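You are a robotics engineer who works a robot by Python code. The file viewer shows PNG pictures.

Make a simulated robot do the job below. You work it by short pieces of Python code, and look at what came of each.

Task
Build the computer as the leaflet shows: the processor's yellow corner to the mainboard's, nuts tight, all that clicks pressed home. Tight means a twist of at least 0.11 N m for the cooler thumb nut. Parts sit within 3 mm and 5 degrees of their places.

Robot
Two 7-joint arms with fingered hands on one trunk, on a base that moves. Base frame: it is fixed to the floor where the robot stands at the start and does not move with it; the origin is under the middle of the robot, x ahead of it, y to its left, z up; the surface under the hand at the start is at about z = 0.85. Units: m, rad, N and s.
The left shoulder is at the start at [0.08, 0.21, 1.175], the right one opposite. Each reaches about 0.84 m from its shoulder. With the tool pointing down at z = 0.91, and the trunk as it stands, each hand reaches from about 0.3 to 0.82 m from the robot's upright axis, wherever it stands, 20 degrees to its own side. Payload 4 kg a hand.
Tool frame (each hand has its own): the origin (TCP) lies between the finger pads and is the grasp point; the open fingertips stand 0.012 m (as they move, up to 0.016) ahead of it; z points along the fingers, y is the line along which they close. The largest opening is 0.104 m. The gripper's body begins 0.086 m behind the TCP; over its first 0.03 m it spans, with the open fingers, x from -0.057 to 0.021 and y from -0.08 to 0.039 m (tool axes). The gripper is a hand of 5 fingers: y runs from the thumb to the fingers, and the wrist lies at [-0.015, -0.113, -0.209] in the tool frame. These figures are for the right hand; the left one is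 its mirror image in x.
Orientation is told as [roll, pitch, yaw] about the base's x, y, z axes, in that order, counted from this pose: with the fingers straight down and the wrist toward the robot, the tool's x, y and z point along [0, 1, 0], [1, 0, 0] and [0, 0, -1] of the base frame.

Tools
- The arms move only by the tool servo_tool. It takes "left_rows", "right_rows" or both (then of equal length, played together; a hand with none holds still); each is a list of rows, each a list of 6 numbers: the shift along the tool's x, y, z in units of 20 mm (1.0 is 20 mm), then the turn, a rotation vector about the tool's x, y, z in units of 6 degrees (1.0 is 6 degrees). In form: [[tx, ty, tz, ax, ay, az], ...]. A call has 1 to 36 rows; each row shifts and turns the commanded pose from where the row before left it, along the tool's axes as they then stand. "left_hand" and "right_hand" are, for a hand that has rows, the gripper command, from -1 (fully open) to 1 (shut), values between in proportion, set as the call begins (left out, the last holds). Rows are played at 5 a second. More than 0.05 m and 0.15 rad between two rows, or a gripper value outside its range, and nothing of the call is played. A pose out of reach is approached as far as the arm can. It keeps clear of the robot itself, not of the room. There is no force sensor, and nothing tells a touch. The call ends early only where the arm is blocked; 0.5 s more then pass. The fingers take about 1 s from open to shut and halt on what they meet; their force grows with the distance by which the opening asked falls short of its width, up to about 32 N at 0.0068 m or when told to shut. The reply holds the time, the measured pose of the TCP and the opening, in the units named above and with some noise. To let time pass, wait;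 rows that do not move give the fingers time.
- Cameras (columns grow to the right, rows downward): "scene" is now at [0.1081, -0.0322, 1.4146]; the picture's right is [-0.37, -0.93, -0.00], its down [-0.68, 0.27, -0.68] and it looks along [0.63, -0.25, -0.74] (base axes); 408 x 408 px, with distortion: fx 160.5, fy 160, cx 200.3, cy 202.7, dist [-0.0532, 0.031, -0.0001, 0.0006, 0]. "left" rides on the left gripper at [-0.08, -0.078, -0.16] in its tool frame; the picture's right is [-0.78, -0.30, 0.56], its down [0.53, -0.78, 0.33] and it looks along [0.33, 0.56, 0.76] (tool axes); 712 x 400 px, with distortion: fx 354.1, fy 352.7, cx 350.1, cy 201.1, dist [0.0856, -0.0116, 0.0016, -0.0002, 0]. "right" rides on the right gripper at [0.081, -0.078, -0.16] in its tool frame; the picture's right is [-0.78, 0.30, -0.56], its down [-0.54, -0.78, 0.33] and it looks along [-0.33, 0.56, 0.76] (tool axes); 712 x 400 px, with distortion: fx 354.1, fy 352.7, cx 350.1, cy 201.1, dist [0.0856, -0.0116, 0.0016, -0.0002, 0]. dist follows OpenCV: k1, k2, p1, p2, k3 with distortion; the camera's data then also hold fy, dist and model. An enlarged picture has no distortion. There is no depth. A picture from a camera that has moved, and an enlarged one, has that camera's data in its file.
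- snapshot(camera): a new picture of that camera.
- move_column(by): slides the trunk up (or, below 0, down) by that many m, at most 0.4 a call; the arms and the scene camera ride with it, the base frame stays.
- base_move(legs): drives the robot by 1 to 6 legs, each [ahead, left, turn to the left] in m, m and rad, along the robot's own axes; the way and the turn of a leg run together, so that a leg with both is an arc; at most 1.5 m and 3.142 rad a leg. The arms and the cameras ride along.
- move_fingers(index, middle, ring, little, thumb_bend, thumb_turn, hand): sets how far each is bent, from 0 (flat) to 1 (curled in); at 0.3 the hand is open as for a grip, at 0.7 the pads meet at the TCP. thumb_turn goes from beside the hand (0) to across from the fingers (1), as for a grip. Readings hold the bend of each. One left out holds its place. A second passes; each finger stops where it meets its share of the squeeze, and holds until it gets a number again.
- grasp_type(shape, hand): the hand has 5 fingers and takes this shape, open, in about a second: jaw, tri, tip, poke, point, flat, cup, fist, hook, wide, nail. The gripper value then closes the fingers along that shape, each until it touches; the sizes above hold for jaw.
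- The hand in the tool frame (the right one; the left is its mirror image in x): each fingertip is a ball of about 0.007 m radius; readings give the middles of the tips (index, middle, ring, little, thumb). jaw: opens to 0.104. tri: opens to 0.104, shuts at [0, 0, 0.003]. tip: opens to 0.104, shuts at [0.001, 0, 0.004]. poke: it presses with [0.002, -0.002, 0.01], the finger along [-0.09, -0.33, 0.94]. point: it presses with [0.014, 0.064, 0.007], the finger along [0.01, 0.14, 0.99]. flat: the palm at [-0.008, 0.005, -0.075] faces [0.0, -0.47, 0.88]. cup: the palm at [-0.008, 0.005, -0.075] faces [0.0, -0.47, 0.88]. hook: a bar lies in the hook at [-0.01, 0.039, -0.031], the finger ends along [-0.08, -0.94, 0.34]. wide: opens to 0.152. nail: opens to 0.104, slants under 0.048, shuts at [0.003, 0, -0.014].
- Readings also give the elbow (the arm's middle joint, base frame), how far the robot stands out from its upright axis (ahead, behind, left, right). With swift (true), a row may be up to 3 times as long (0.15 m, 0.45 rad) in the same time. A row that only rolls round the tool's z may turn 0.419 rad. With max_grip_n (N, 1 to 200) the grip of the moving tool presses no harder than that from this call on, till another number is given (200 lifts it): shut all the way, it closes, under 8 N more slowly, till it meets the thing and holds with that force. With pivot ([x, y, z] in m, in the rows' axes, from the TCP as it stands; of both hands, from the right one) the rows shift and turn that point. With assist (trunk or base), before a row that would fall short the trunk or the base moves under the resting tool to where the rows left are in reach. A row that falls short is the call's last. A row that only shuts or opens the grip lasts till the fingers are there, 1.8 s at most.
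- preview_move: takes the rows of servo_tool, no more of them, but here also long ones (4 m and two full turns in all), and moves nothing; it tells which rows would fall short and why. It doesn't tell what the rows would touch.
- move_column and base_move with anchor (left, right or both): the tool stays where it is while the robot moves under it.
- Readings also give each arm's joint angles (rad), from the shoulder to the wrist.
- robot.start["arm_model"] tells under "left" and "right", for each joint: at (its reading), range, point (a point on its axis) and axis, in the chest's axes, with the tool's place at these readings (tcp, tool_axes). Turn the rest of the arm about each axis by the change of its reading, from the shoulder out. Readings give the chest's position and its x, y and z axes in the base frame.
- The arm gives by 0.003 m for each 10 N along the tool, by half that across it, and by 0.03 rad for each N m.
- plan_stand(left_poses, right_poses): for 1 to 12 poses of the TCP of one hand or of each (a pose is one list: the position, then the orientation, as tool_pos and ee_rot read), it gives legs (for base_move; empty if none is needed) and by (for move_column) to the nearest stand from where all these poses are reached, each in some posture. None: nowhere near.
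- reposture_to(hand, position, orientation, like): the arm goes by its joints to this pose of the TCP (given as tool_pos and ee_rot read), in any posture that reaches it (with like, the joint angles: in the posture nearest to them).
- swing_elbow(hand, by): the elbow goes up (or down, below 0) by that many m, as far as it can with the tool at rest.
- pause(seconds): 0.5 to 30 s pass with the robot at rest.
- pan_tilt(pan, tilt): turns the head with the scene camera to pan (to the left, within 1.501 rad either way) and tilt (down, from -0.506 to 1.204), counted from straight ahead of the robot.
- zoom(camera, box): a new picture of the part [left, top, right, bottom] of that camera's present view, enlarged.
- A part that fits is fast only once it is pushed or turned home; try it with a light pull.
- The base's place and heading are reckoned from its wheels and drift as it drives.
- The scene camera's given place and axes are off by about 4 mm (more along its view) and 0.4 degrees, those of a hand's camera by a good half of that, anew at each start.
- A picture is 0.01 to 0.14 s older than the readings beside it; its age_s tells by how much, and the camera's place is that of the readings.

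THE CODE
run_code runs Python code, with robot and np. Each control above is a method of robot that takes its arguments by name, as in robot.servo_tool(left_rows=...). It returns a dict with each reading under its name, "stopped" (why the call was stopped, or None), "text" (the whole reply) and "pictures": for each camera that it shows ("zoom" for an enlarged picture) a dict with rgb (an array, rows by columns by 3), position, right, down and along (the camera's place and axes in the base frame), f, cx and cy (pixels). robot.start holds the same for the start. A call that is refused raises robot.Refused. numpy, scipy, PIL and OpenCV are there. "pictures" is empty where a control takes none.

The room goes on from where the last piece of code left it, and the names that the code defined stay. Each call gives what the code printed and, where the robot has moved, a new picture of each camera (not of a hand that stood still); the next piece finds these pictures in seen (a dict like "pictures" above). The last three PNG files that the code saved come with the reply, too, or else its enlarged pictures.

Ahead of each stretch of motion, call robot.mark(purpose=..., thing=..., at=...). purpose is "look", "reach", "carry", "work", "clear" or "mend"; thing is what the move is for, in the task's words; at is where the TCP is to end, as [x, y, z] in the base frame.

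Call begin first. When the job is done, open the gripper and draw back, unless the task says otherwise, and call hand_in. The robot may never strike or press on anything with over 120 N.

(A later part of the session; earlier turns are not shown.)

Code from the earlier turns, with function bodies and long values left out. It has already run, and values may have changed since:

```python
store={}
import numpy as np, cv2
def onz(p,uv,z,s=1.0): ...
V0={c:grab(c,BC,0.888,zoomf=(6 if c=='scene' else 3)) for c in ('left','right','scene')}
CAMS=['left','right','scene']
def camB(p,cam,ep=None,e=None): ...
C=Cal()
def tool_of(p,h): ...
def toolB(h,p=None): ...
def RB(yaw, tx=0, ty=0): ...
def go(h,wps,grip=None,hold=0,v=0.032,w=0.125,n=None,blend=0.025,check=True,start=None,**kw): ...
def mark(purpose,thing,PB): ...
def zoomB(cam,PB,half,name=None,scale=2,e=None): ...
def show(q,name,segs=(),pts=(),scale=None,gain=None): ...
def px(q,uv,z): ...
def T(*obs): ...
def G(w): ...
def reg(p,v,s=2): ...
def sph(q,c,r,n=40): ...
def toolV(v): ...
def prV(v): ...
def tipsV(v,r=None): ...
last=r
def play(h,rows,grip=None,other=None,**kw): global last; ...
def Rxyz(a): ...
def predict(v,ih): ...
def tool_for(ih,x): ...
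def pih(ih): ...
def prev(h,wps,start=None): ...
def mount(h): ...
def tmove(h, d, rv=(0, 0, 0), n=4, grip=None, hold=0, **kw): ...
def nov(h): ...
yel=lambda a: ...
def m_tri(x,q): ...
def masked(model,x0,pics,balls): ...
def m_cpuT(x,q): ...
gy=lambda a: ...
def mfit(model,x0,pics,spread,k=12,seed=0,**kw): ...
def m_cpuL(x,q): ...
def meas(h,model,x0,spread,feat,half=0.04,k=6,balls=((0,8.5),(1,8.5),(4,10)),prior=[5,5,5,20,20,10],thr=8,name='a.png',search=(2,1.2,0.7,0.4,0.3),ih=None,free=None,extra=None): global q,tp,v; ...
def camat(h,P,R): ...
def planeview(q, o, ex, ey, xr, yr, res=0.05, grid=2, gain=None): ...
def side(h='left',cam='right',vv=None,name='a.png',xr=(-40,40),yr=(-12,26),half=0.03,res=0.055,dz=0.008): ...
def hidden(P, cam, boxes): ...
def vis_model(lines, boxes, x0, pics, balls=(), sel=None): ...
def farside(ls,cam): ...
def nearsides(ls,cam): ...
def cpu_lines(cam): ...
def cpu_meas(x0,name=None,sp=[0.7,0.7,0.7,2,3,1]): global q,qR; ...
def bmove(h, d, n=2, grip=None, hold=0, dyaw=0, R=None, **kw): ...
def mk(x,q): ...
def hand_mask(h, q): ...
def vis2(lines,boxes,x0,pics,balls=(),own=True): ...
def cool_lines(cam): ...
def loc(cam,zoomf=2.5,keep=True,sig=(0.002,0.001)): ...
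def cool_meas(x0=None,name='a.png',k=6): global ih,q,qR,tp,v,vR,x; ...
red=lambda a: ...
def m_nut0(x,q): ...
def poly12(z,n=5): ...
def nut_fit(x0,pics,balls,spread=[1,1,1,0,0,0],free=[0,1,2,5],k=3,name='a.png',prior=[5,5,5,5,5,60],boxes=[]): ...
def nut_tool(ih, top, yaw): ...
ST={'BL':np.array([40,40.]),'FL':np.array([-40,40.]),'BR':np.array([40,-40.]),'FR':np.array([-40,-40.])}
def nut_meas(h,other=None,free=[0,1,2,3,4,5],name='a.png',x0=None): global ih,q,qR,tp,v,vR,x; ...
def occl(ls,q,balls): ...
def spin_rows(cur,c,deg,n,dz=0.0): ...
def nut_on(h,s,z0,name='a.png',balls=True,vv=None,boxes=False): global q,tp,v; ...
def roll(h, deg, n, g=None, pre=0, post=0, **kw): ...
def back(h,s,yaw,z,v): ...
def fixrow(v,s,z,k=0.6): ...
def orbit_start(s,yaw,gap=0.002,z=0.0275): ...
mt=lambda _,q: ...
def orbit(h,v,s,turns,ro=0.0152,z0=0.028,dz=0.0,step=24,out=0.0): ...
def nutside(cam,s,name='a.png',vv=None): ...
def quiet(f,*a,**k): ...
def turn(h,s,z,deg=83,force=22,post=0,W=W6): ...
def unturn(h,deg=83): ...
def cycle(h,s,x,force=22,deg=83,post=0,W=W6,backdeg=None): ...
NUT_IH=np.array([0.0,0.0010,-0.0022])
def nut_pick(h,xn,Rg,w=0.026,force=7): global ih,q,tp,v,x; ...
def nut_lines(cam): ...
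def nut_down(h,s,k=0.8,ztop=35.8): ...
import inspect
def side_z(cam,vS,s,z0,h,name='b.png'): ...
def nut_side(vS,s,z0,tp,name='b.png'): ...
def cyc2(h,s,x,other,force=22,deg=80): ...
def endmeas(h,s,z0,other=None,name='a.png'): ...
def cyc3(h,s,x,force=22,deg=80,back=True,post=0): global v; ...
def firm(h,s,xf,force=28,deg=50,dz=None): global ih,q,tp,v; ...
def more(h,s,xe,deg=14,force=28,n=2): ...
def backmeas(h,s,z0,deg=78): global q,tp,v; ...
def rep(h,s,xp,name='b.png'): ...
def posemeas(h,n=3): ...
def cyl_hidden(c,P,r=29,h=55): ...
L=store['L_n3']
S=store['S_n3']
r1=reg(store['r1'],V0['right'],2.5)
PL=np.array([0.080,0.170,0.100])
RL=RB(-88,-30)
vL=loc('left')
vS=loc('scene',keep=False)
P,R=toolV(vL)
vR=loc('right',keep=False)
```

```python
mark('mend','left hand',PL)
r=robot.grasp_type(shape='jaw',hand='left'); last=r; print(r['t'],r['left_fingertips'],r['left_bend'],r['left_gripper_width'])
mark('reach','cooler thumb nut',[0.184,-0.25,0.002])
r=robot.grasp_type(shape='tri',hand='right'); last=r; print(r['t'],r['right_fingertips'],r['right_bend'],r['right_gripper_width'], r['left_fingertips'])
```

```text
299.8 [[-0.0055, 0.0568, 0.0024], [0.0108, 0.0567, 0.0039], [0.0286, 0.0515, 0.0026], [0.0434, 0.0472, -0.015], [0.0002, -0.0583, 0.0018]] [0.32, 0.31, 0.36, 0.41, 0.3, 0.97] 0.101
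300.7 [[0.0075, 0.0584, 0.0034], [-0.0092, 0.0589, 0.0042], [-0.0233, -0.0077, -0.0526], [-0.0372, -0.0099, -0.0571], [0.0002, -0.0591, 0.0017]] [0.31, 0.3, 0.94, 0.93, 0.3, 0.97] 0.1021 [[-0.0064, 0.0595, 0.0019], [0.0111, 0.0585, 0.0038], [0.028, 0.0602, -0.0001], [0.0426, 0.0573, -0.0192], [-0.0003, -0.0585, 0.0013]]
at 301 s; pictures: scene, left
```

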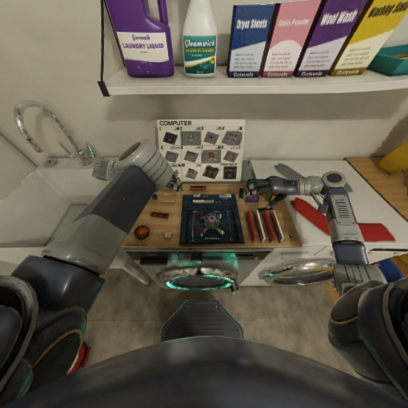

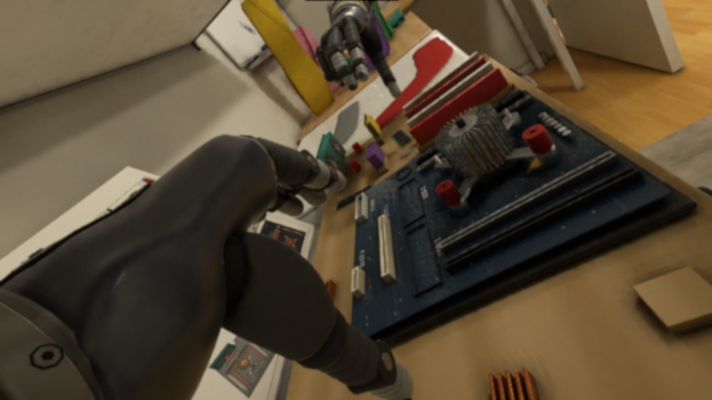

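```python
vR=loc('right',keep=False); vL=loc('left',keep=False); vS=loc('scene',keep=False); P,R=toolV(vR); prV(vR)
qa=zoomB('scene',P+R@[-0.015,0.01,-0.05],0.07,e=vS['e'],scale=1.6)
qb=zoomB('left',P+R@[-0.015,0.01,-0.05],0.07,e=vL['e'],scale=2.2)
tp=tipsV(vR)*1e-3
show(qa,'a.png',pts=tp); show(qb,'b.png',pts=tp)
```

```text
right pads 16 rms 1.77 e [-4.15  6.44  3.88  0.03 -1.94  0.61]
left pads 23 rms 0.90 e [ 6.57  5.7   5.55 -3.    3.14 -0.09]
scene pads 44 rms 0.37 e [ 0.66  3.9   7.31 -3.33 -1.48  1.72]
right by pads: B mm [  58.81 -183.1    93.31] rpy [ -0.04 -34.99  79.47]
at 301 s; pictures: a.png, b.png
```

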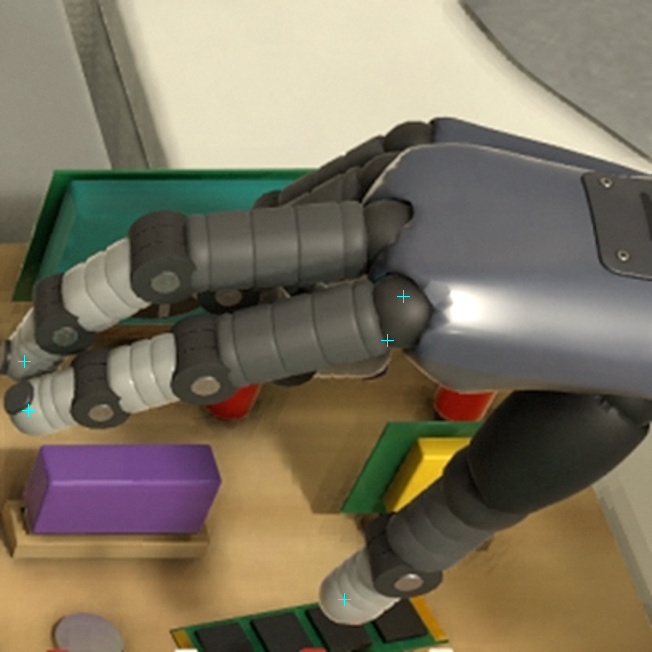

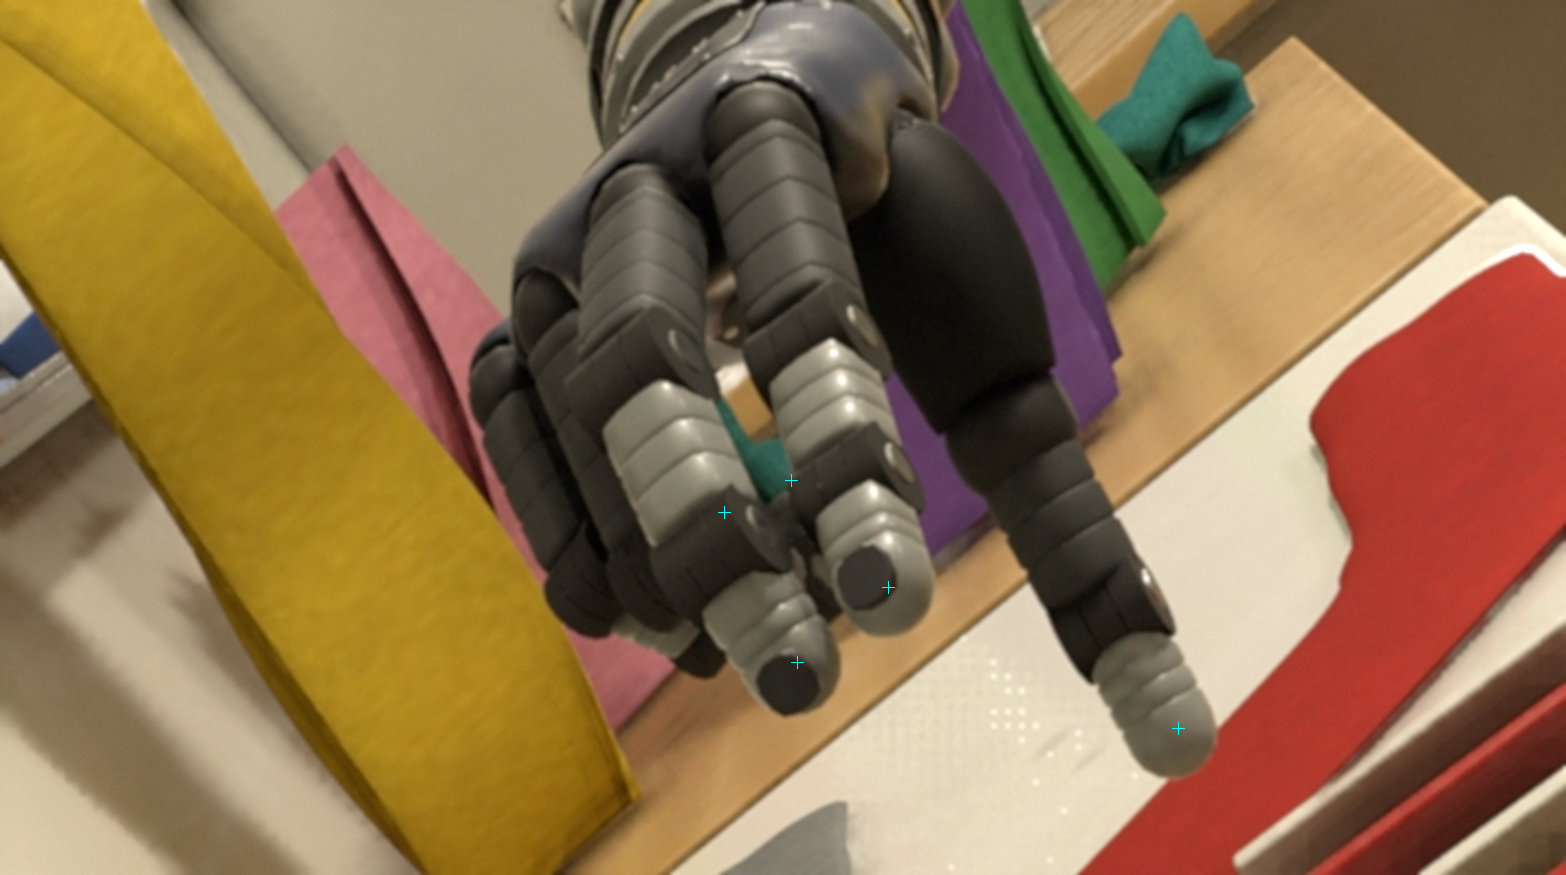

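```python
for nm,a,b in [('iDIP pin',(101,410),(898,464)),('iPIP pin',(205,386),(858,327)),('mDIP pin',(63,335),(755,520)),('mPIP pin',(166,281),(680,350)),('tIP pin',(408,582),(1153,592)),('iMCP',(402,312),(762,128)),('mMCP',(385,232),(640,215)),('rPIP',(222,270),(652,590)),('lPIP',(276,215),(585,595)),('lMCP',(412,146),(505,380)),('tMCP',(490,490),(1005,415)),('tCMC',(600,400),(930,190))]:
    X,e=T((qa,a),(qb,b)); print(nm,np.round((X-P*1e3)@R,1),e)
```

```text
iDIP pin [ 14.2  52.  -13.4] [0.23 0.23]
iPIP pin [ 15.7  43.9 -37.4] [0.34 0.34]
mDIP pin [ -2.9  64.8 -13.5] [0.34 0.34]
mPIP pin [ -2.9  62.  -42.3] [0.35 0.35]
tIP pin [  7.9 -55.3 -19.5] [0.11 0.11]
iMCP [ 11.3  29.4 -80.3] [0.24 0.24]
mMCP [-10.9  33.1 -81.1] [0.12 0.12]
rPIP [-37.1  29.  -33.5] [0.82 0.82]
lPIP [-52.4  21.4 -45. ] [0.28 0.28]
lMCP [-48.7  20.5 -83.3] [0.11 0.11]
tMCP [  4.3 -40.8 -53.8] [1.09 1.09]
tCMC [ 10.5 -28.4 -90. ] [2.6 2.6]
at 301 s; pictures: none, as the robot has not moved
```

```python
qL3=zoomB('left',np.array([183,-280,0])*1e-3,0.04,e=vL['e'],name='c.png')
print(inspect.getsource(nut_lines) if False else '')
xN3=nut_fit([184,-250,4,0,0,0],[L,r1,qL3],[],spread=[1,1,0.5,0,0,0],free=[0,1,2,5],name='a.png')
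xN4=nut_fit([181.5,-324.3,xN3[2],0,0,0],[r1,qL3],[],spread=[1,1,0,0,0,0],free=[0,1,5],name='b.png')
```

```text
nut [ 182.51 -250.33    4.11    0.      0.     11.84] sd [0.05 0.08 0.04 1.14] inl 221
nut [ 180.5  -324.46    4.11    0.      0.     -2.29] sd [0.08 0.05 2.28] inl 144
at 301 s; pictures: c.png, a.png, b.png
```

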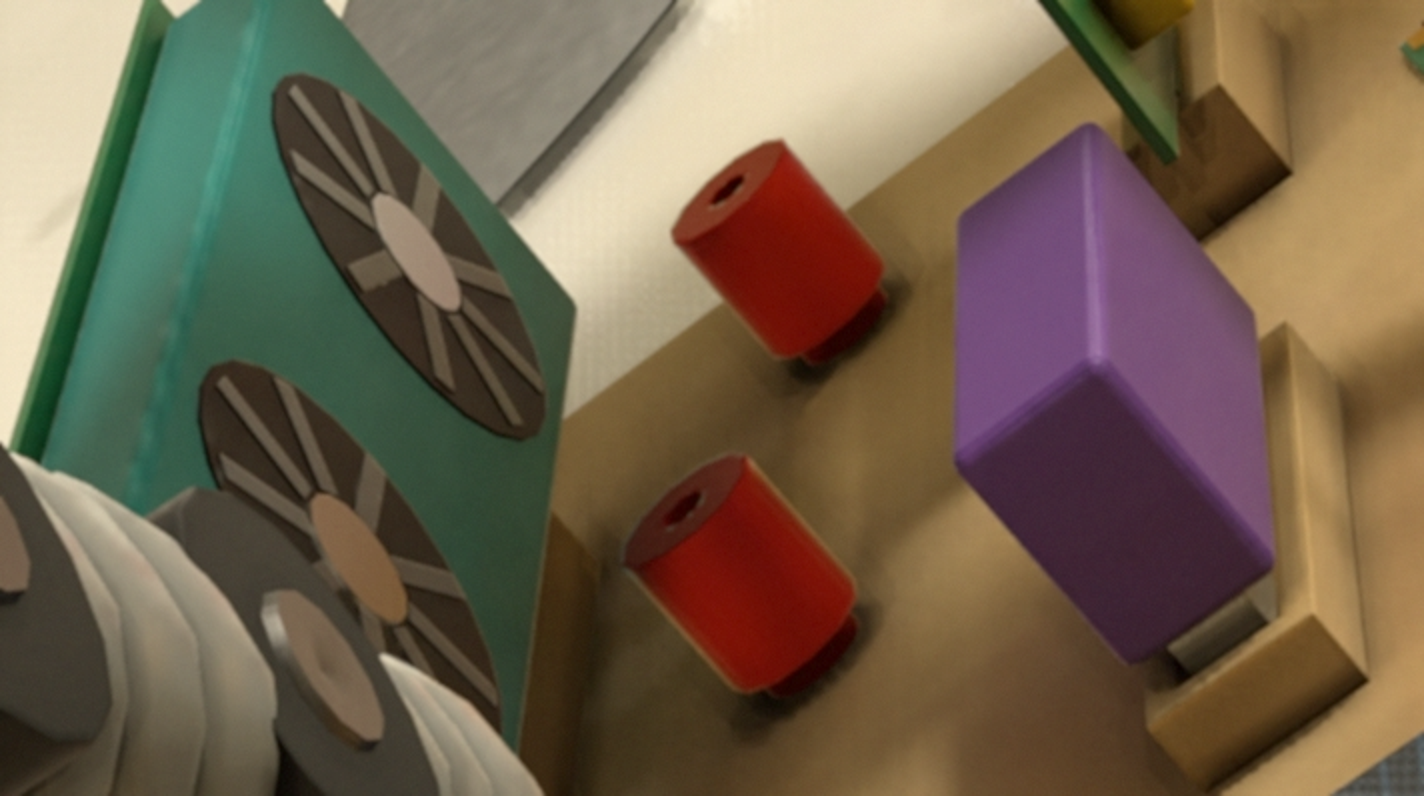

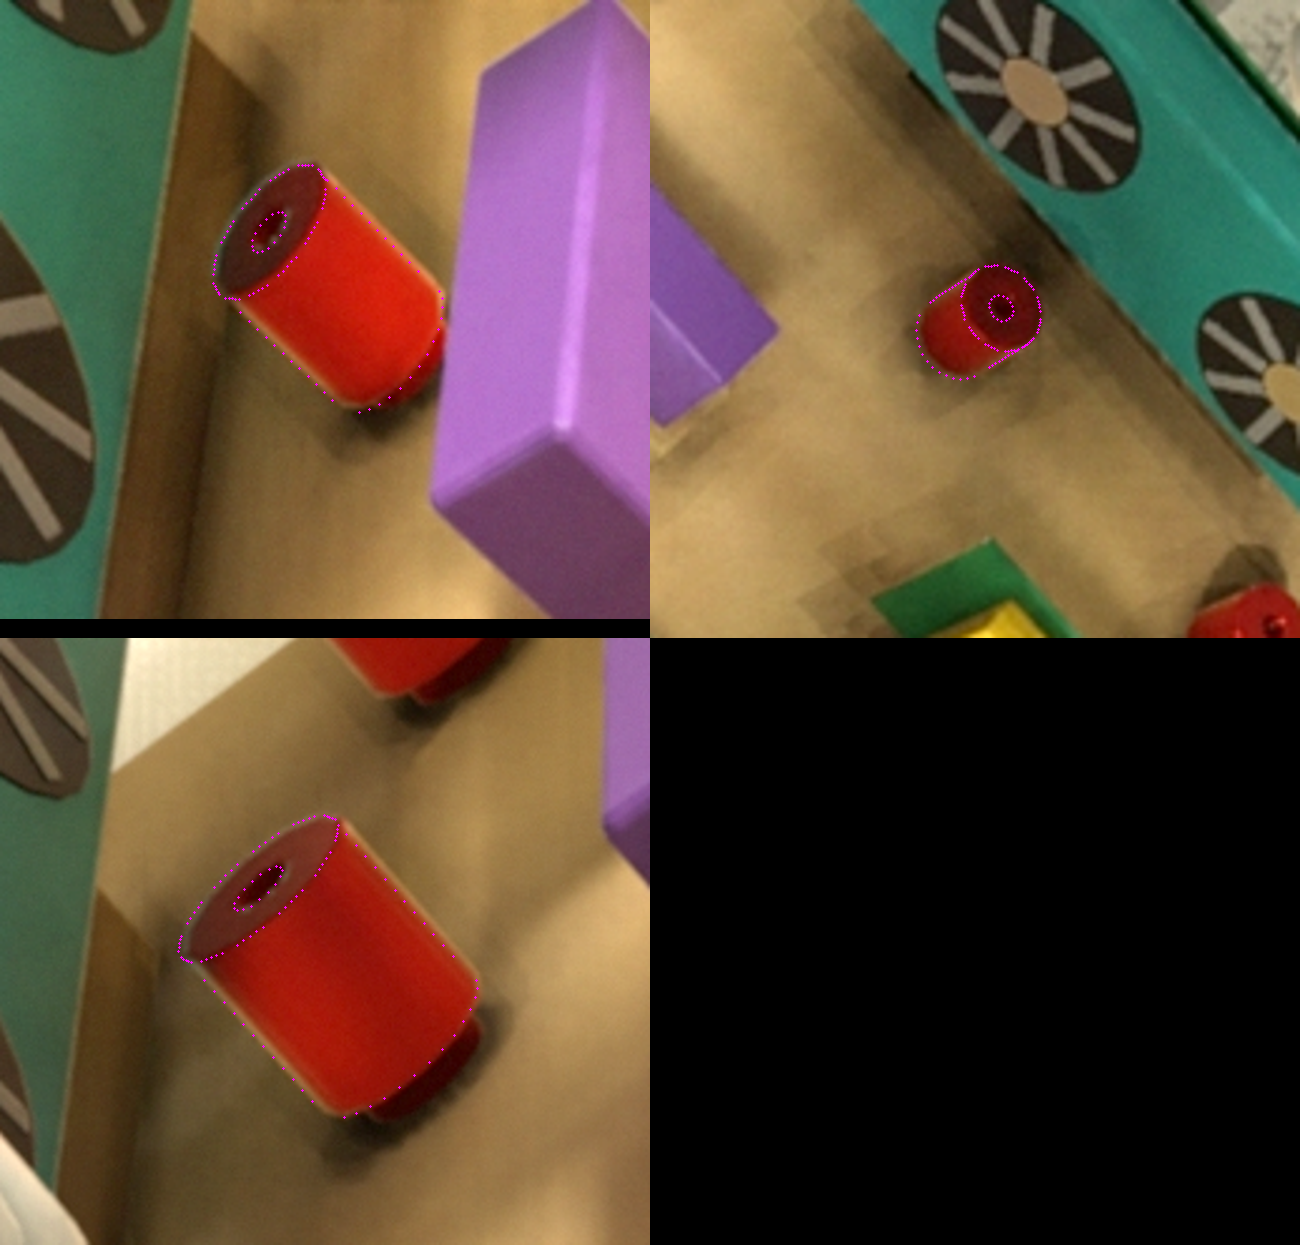

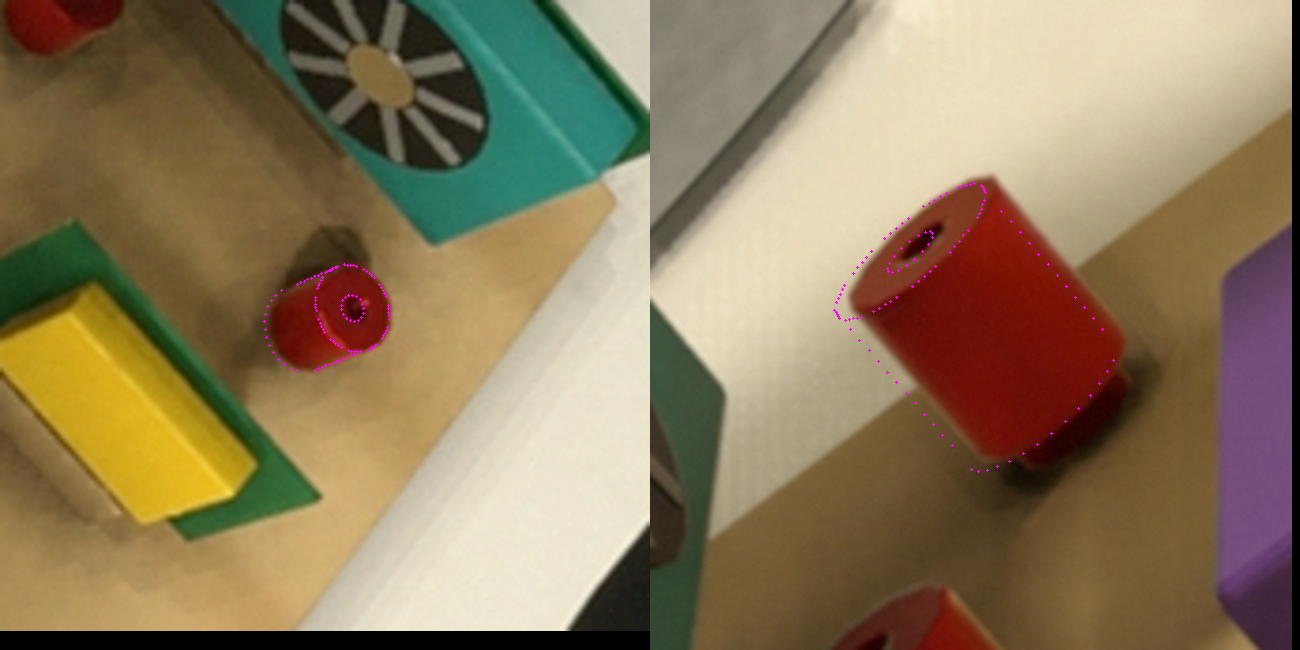

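```python
Rg=RB(-98,0,3); Pg=xN3[:3]*1e-3-Rg@NUT_IH; print(Pg)
mark('reach','cooler thumb nut',Pg)
go('right',[(np.array([0.130,-0.235,0.105]),RB(-10,-8)),(Pg+[-0.004,0,0.085],Rg),(Pg+[-0.003,0,0.062],Rg)],start=toolV(vR),grip=G(0.022),w=0.14)
vL=loc('left',keep=False); vS=loc('scene',keep=False); v=loc('right',keep=False); prV(v); tp=tipsV(v); print(tp.round(1))
qa=zoomB('left',Pg+[0,0,0.04],0.06,e=vL['e']); show(qa,'a.png',pts=tp*1e-3)
qb=zoomB('scene',Pg+[0,0,0.03],0.07,e=vS['e']); show(qb,'b.png',pts=tp*1e-3)
```

```text
[ 0.1828 -0.2494  0.0019]
t 307.0 stopped None right w 0.0222 q [0.175, 1.119, -0.698, 0.792, -0.023, -1.936, 1.845] elbowB [-0.111 -0.231  0.204]
right B mm [ 180.65 -248.73   64.05] rpy [  3.21  -0.14 -97.55]
left pads 24 rms 0.78 e [ 5.24  5.03  4.2  -3.    2.52 -0.15]
scene pads 43 rms 0.33 e [ 0.68  4.38  7.29 -3.67 -1.38  1.81]
right pads 0 (pose from readings)
right by pads: B mm [ 180.65 -248.73   64.05] rpy [  3.21  -0.14 -97.55]
[[ 187.4 -267.8   60.2]
 [ 169.8 -266.1   59.7]
 [ 154.8 -238.3  117.7]
 [ 142.9 -235.7  124. ]
 [ 183.  -230.1   61. ]]
at 307 s; pictures: scene, right, a.png, b.png
```

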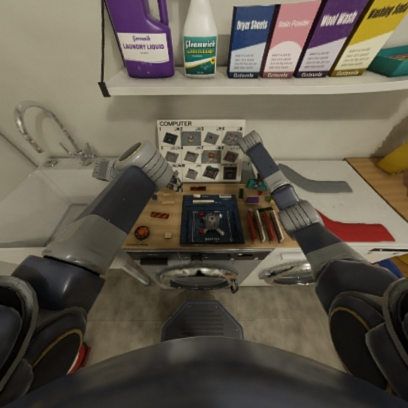

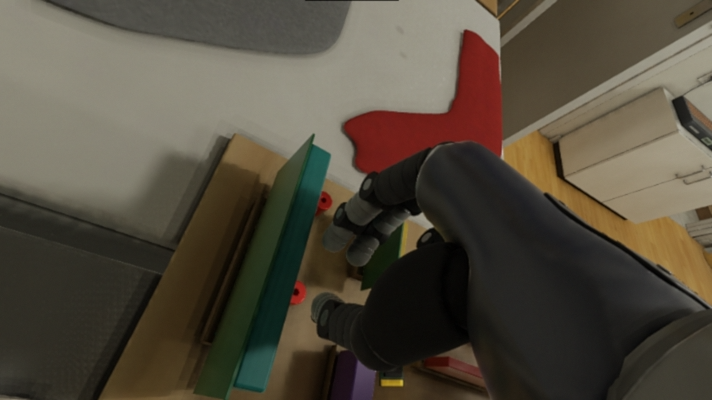

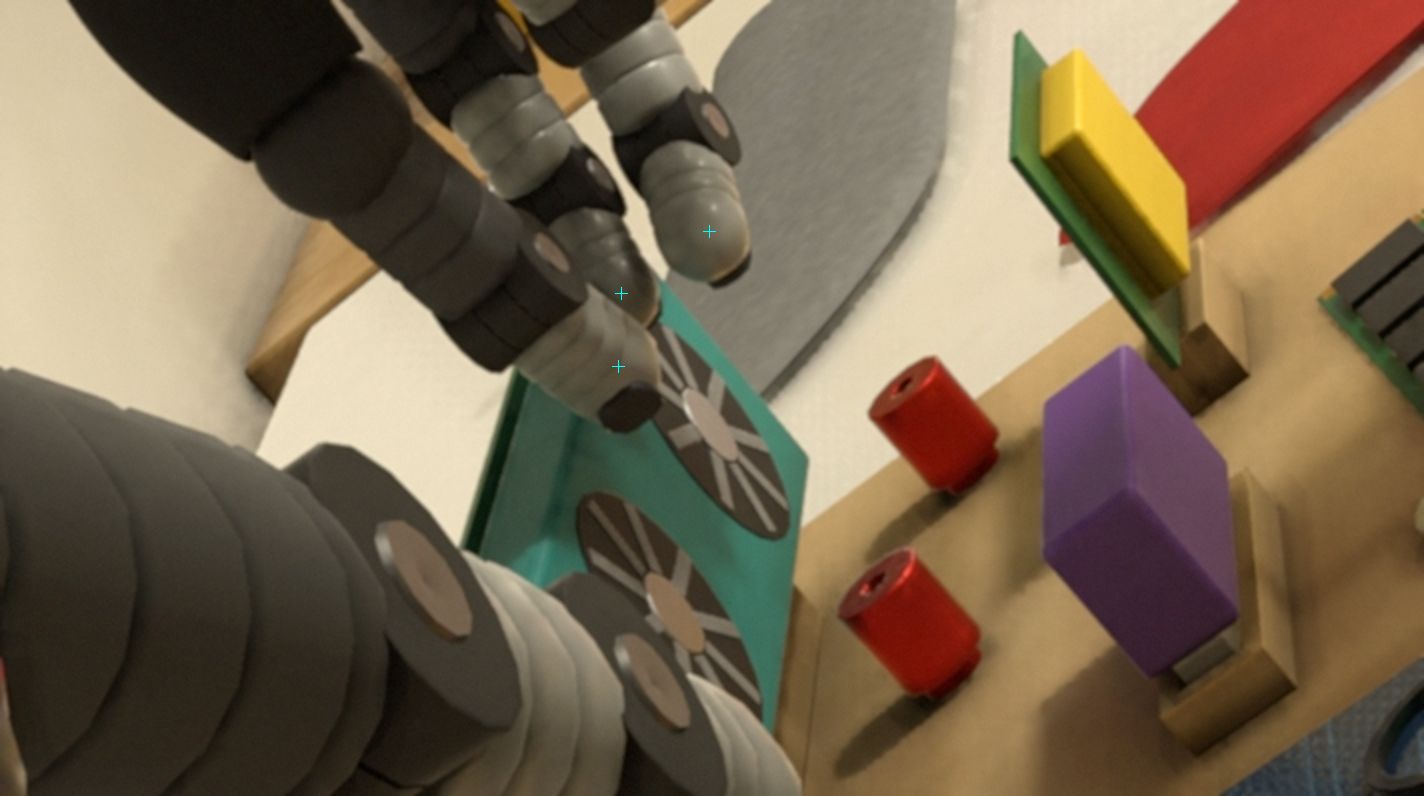

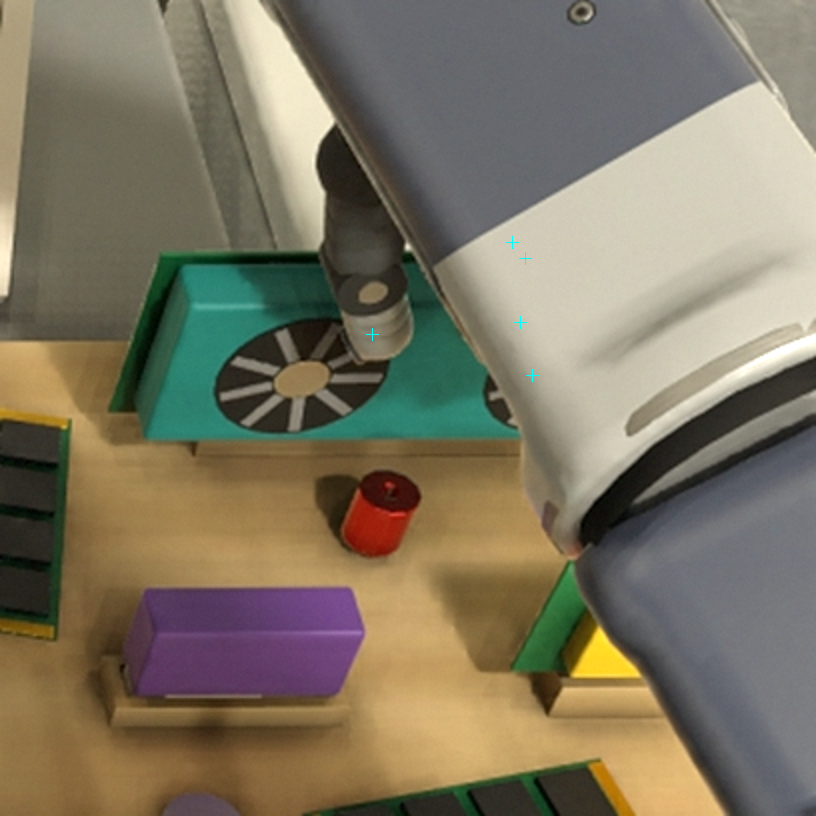

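```python
GPU_BOX=[203,220,-335,-186,-16,54]
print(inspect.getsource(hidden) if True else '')
q3=zoomB('right',xN3[:3]*1e-3,0.02); q4=zoomB('right',xN4[:3]*1e-3,0.02)
show(q3,'a.png',pts=[xN3[:3]*1e-3],scale=1.5); show(q4,'b.png',pts=[np.array([179.7,-324.3,4.1])*1e-3],scale=1.5)
```

```text
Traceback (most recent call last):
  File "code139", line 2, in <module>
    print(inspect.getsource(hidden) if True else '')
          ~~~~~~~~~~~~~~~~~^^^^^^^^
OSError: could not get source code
at 307 s; pictures: none, as the robot has not moved
```

```python
q3=zoomB('right',xN3[:3]*1e-3,0.02); q4=zoomB('right',xN4[:3]*1e-3,0.02)
show(q3,'a.png',pts=[xN3[:3]*1e-3],scale=1.5); show(q4,'b.png',pts=[np.array([179.7,-324.3,4.1])*1e-3],scale=1.5)
```

```text
at 307 s; pictures: a.png, b.png
```

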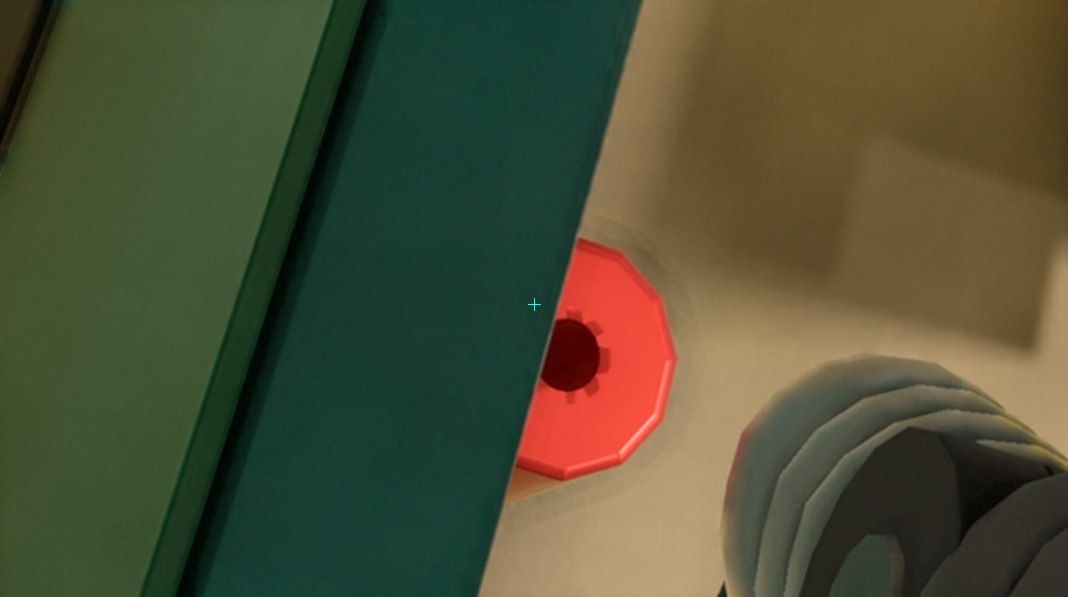

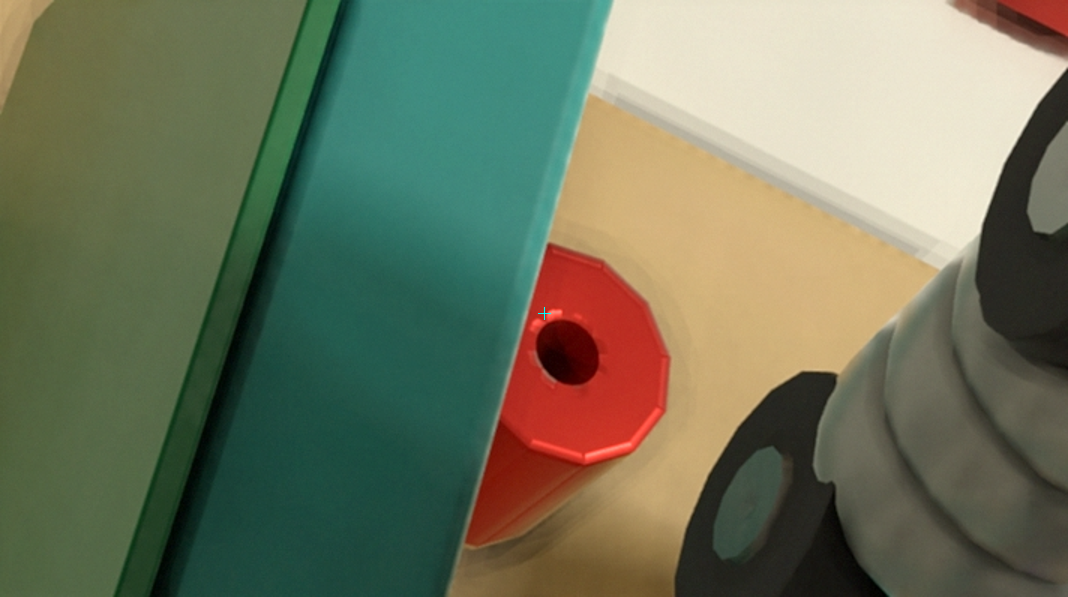

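```python
print(onz(q3,(566,355),0.0041,1.5)*1e3,onz(q4,(568,352),0.0041,1.5)*1e3)
qa=zoomB('left',tp[[0,1,4]].mean(0)*1e-3,0.025,e=vL['e']); qb=zoomB('scene',tp[4]*1e-3,0.03,e=vS['e'])
def circs(q,cs):
    out=[]
    for c,r_ in cs:
        qm=dict(q); qm['position']=q['position']*1e3; out.append(np.vstack(sph(qm,c,r_) if isinstance(sph(qm,c,r_),list) else [sph(qm,c,r_)])*1e-3)
    return out
cs=[(tp[0],7.2),(tp[1],7.5),(tp[4],8.3)]
show(qa,'a.png',segs=circs(qa,cs)); show(qb,'b.png',segs=circs(qb,cs[2:]))
```

```text
[ 179.4881 -247.8769    4.1   ] [ 177.3447 -322.3326    4.1   ]
at 307 s; pictures: a.png, b.png
```

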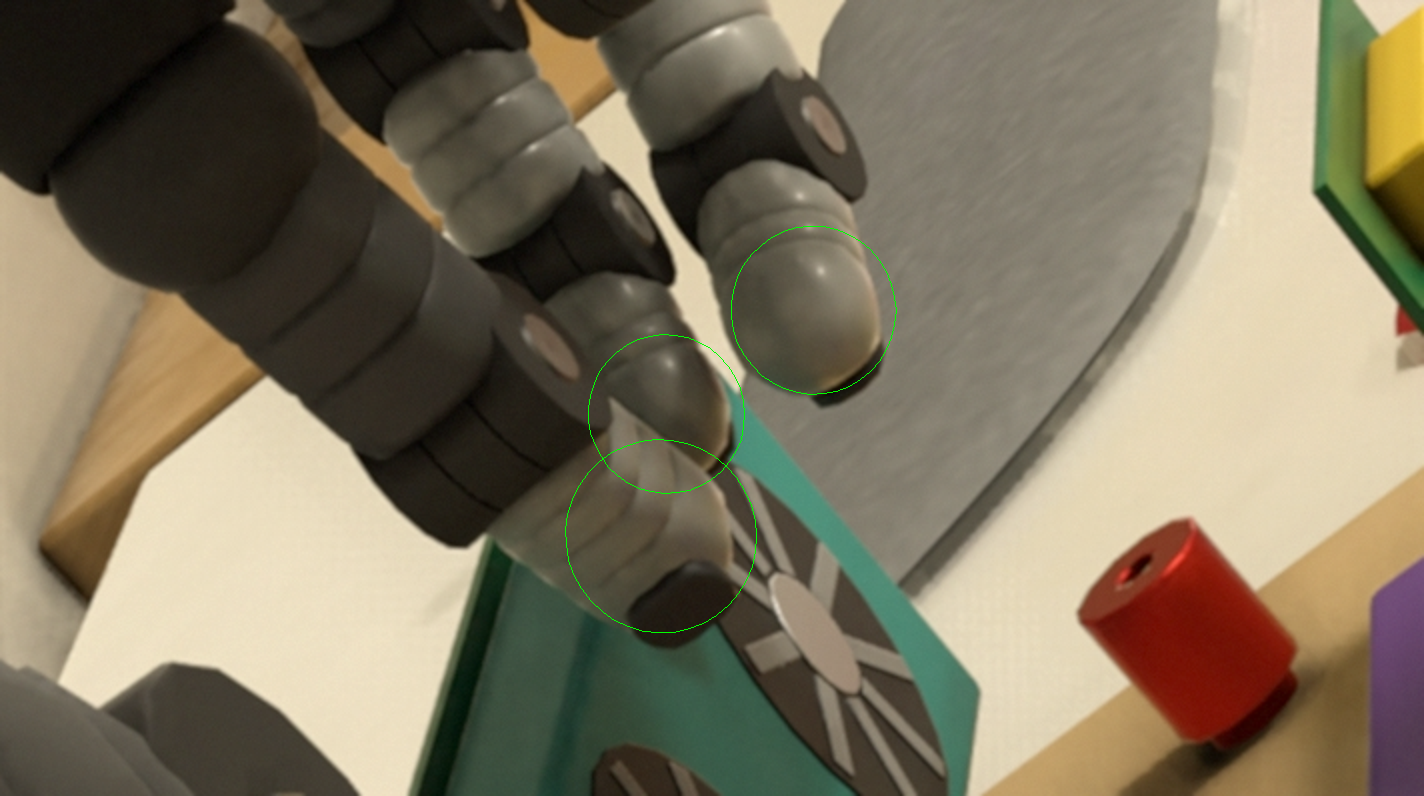

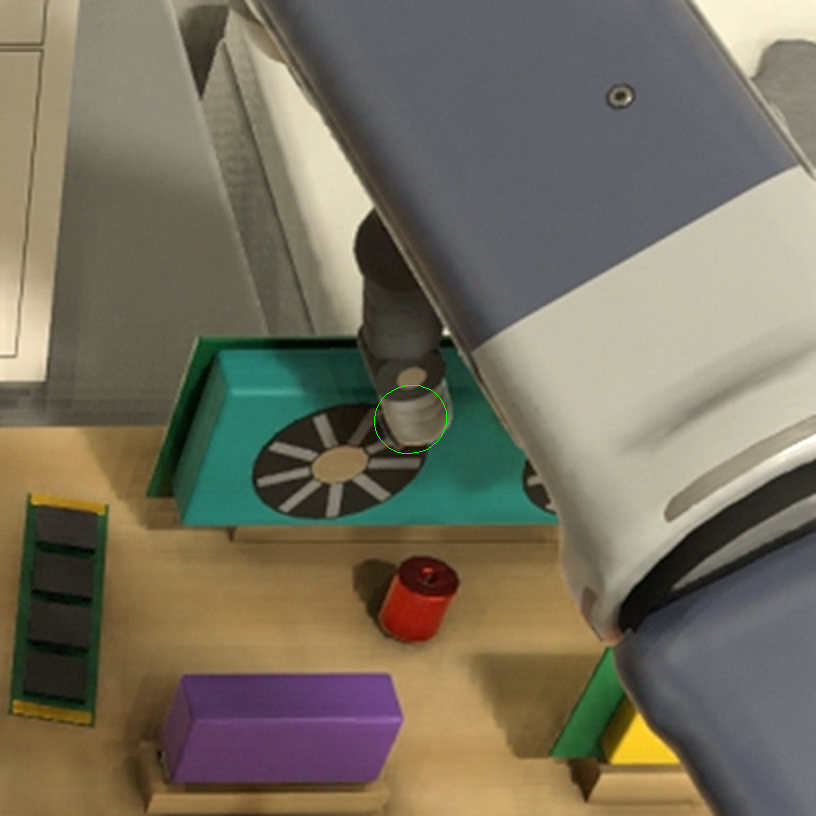

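```python
qc=zoomB('right',tp[[0,1,4]].mean(0)*1e-3,0.03); show(qc,'a.png',segs=circs(qc,cs))
qn=zoomB('left',xN3[:3]*1e-3-[0,0,0.008],0.02,e=vL['e']); _=nut_fit(xN3,[qn],[],spread=[0.5,0,0.5,0,0,0],free=[0,2,5],name='b.png')
qn=zoomB('scene',xN3[:3]*1e-3-[0,0,0.008],0.02,e=vS['e']); _=nut_fit(xN3,[qn],[],spread=[0.5,0.5,0,0,0,0],free=[0,1],name='c.png')
print(C.delta, [ (c,sum(1 for w in C.views if w['cam']==c)) for c in CAMS])
```

```text
nut [ 182.15 -250.33    4.24    0.      0.      6.7 ] sd [0.02 0.03 0.59] inl 89
nut [ 182.63 -250.64    4.11    0.      0.     31.84] sd [0.1  0.07] inl 99
{'left': array([-0.0026, -0.0019,  0.0036,  0.0022,  0.    , -0.0019]), 'right': array([ 0.0026,  0.0012, -0.0005,  0.0026, -0.0012,  0.0014]), 'scene': array([ 0.0007, -0.0035, -0.0007, -0.0062,  0.0053, -0.002 ])} [('left', 83), ('right', 5), ('scene', 4)]
at 307 s; pictures: a.png, b.png, c.png
```

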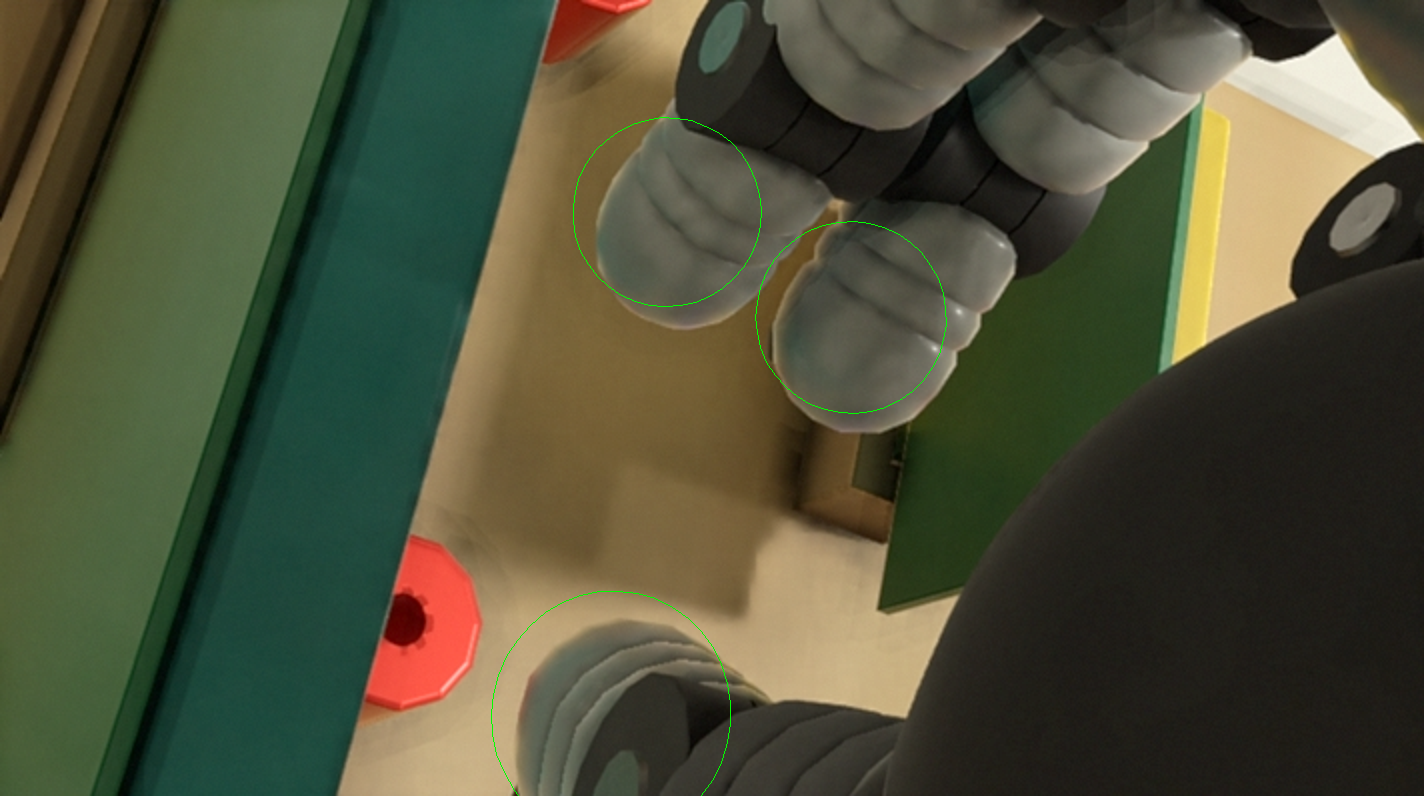

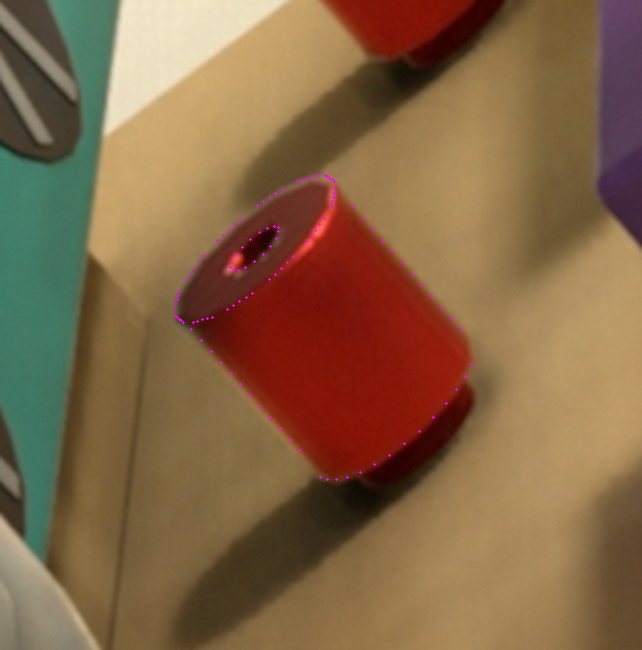

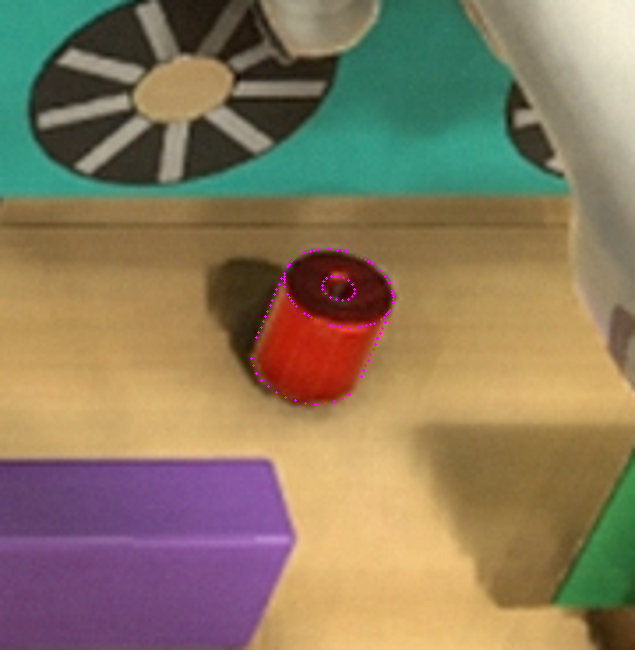

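```python
dd=np.array([-0.0016,-0.0018,0.0]); done=set()
for w in [w for w in C.views if w['cam']=='right']+[V0['right']]:
    if id(w) not in done: w['e']=w['e'].copy(); w['e'][3:]-=dd; done.add(id(w))
C.delta['right']=C.delta['right'].copy(); C.delta['right'][3:]+=dd
v=nov('right'); prV(v); tp=tipsV(v)
q3n=camB(q3['raw'],'right'); q4n=camB(q4['raw'],'right')
print(tool_of(q3['raw'],'right')[0],tool_of(v['full'],'right')[0])
a3=onz(q3n,(566,355),0.0033,1.5)*1e3; print(a3,onz(q4n,(568,352),0.0033,1.5)*1e3)
Pg=a3*1e-3-Rg@NUT_IH; print('target in readings frame',Pg*1e3)
```

```text
right by pads: B mm [ 180.65 -248.73   64.05] rpy [  3.21  -0.14 -97.55]
[ 0.6029 -0.5135  0.9411] [ 0.6029 -0.5135  0.9411]
[ 181.3387 -249.2696    3.3   ] [ 179.1892 -323.9354    3.3   ]
target in readings frame [ 181.5919 -248.2954    1.103 ]
at 307 s; pictures: none, as the robot has not moved
```

```python
go('right',[(Pg+[-0.0005,0,0.0015],Rg)],start=toolV(v),n=7,check=False)
def chk3(xn):
    global v,tp,vL,vS
    vL=quiet(loc,'left',keep=False); vS=quiet(loc,'scene',keep=False); v=nov('right'); tp=tipsV(v); print(tp[[0,1,4]].round(1))
    cs=[(tp[0],7.2),(tp[1],7.5),(tp[4],8.3)]
    qa=zoomB('left',xn[:3]*1e-3+[0,0,0.012],0.035,e=vL['e']); qb=zoomB('scene',xn[:3]*1e-3,0.03,e=vS['e'])
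    show(qa,'a.png',segs=circs(qa,cs)); show(qb,'b.png',segs=circs(qb,cs)); return qa,qb
qa,qb=chk3(xN3)
```

```text
t 308.8 stopped None right w 0.0222 q [0.143, 1.049, -0.691, 0.681, -0.042, -1.803, 1.908] elbowB [-0.119 -0.223  0.188]
right B mm [ 180.12 -249.25    2.66] rpy [  2.5   -0.22 -98.09]
[[ 186.7 -268.4   -1.3]
 [ 169.1 -266.5   -1.5]
 [ 182.6 -230.6   -0.4]]
at 309 s; pictures: scene, right, a.png, b.png
```

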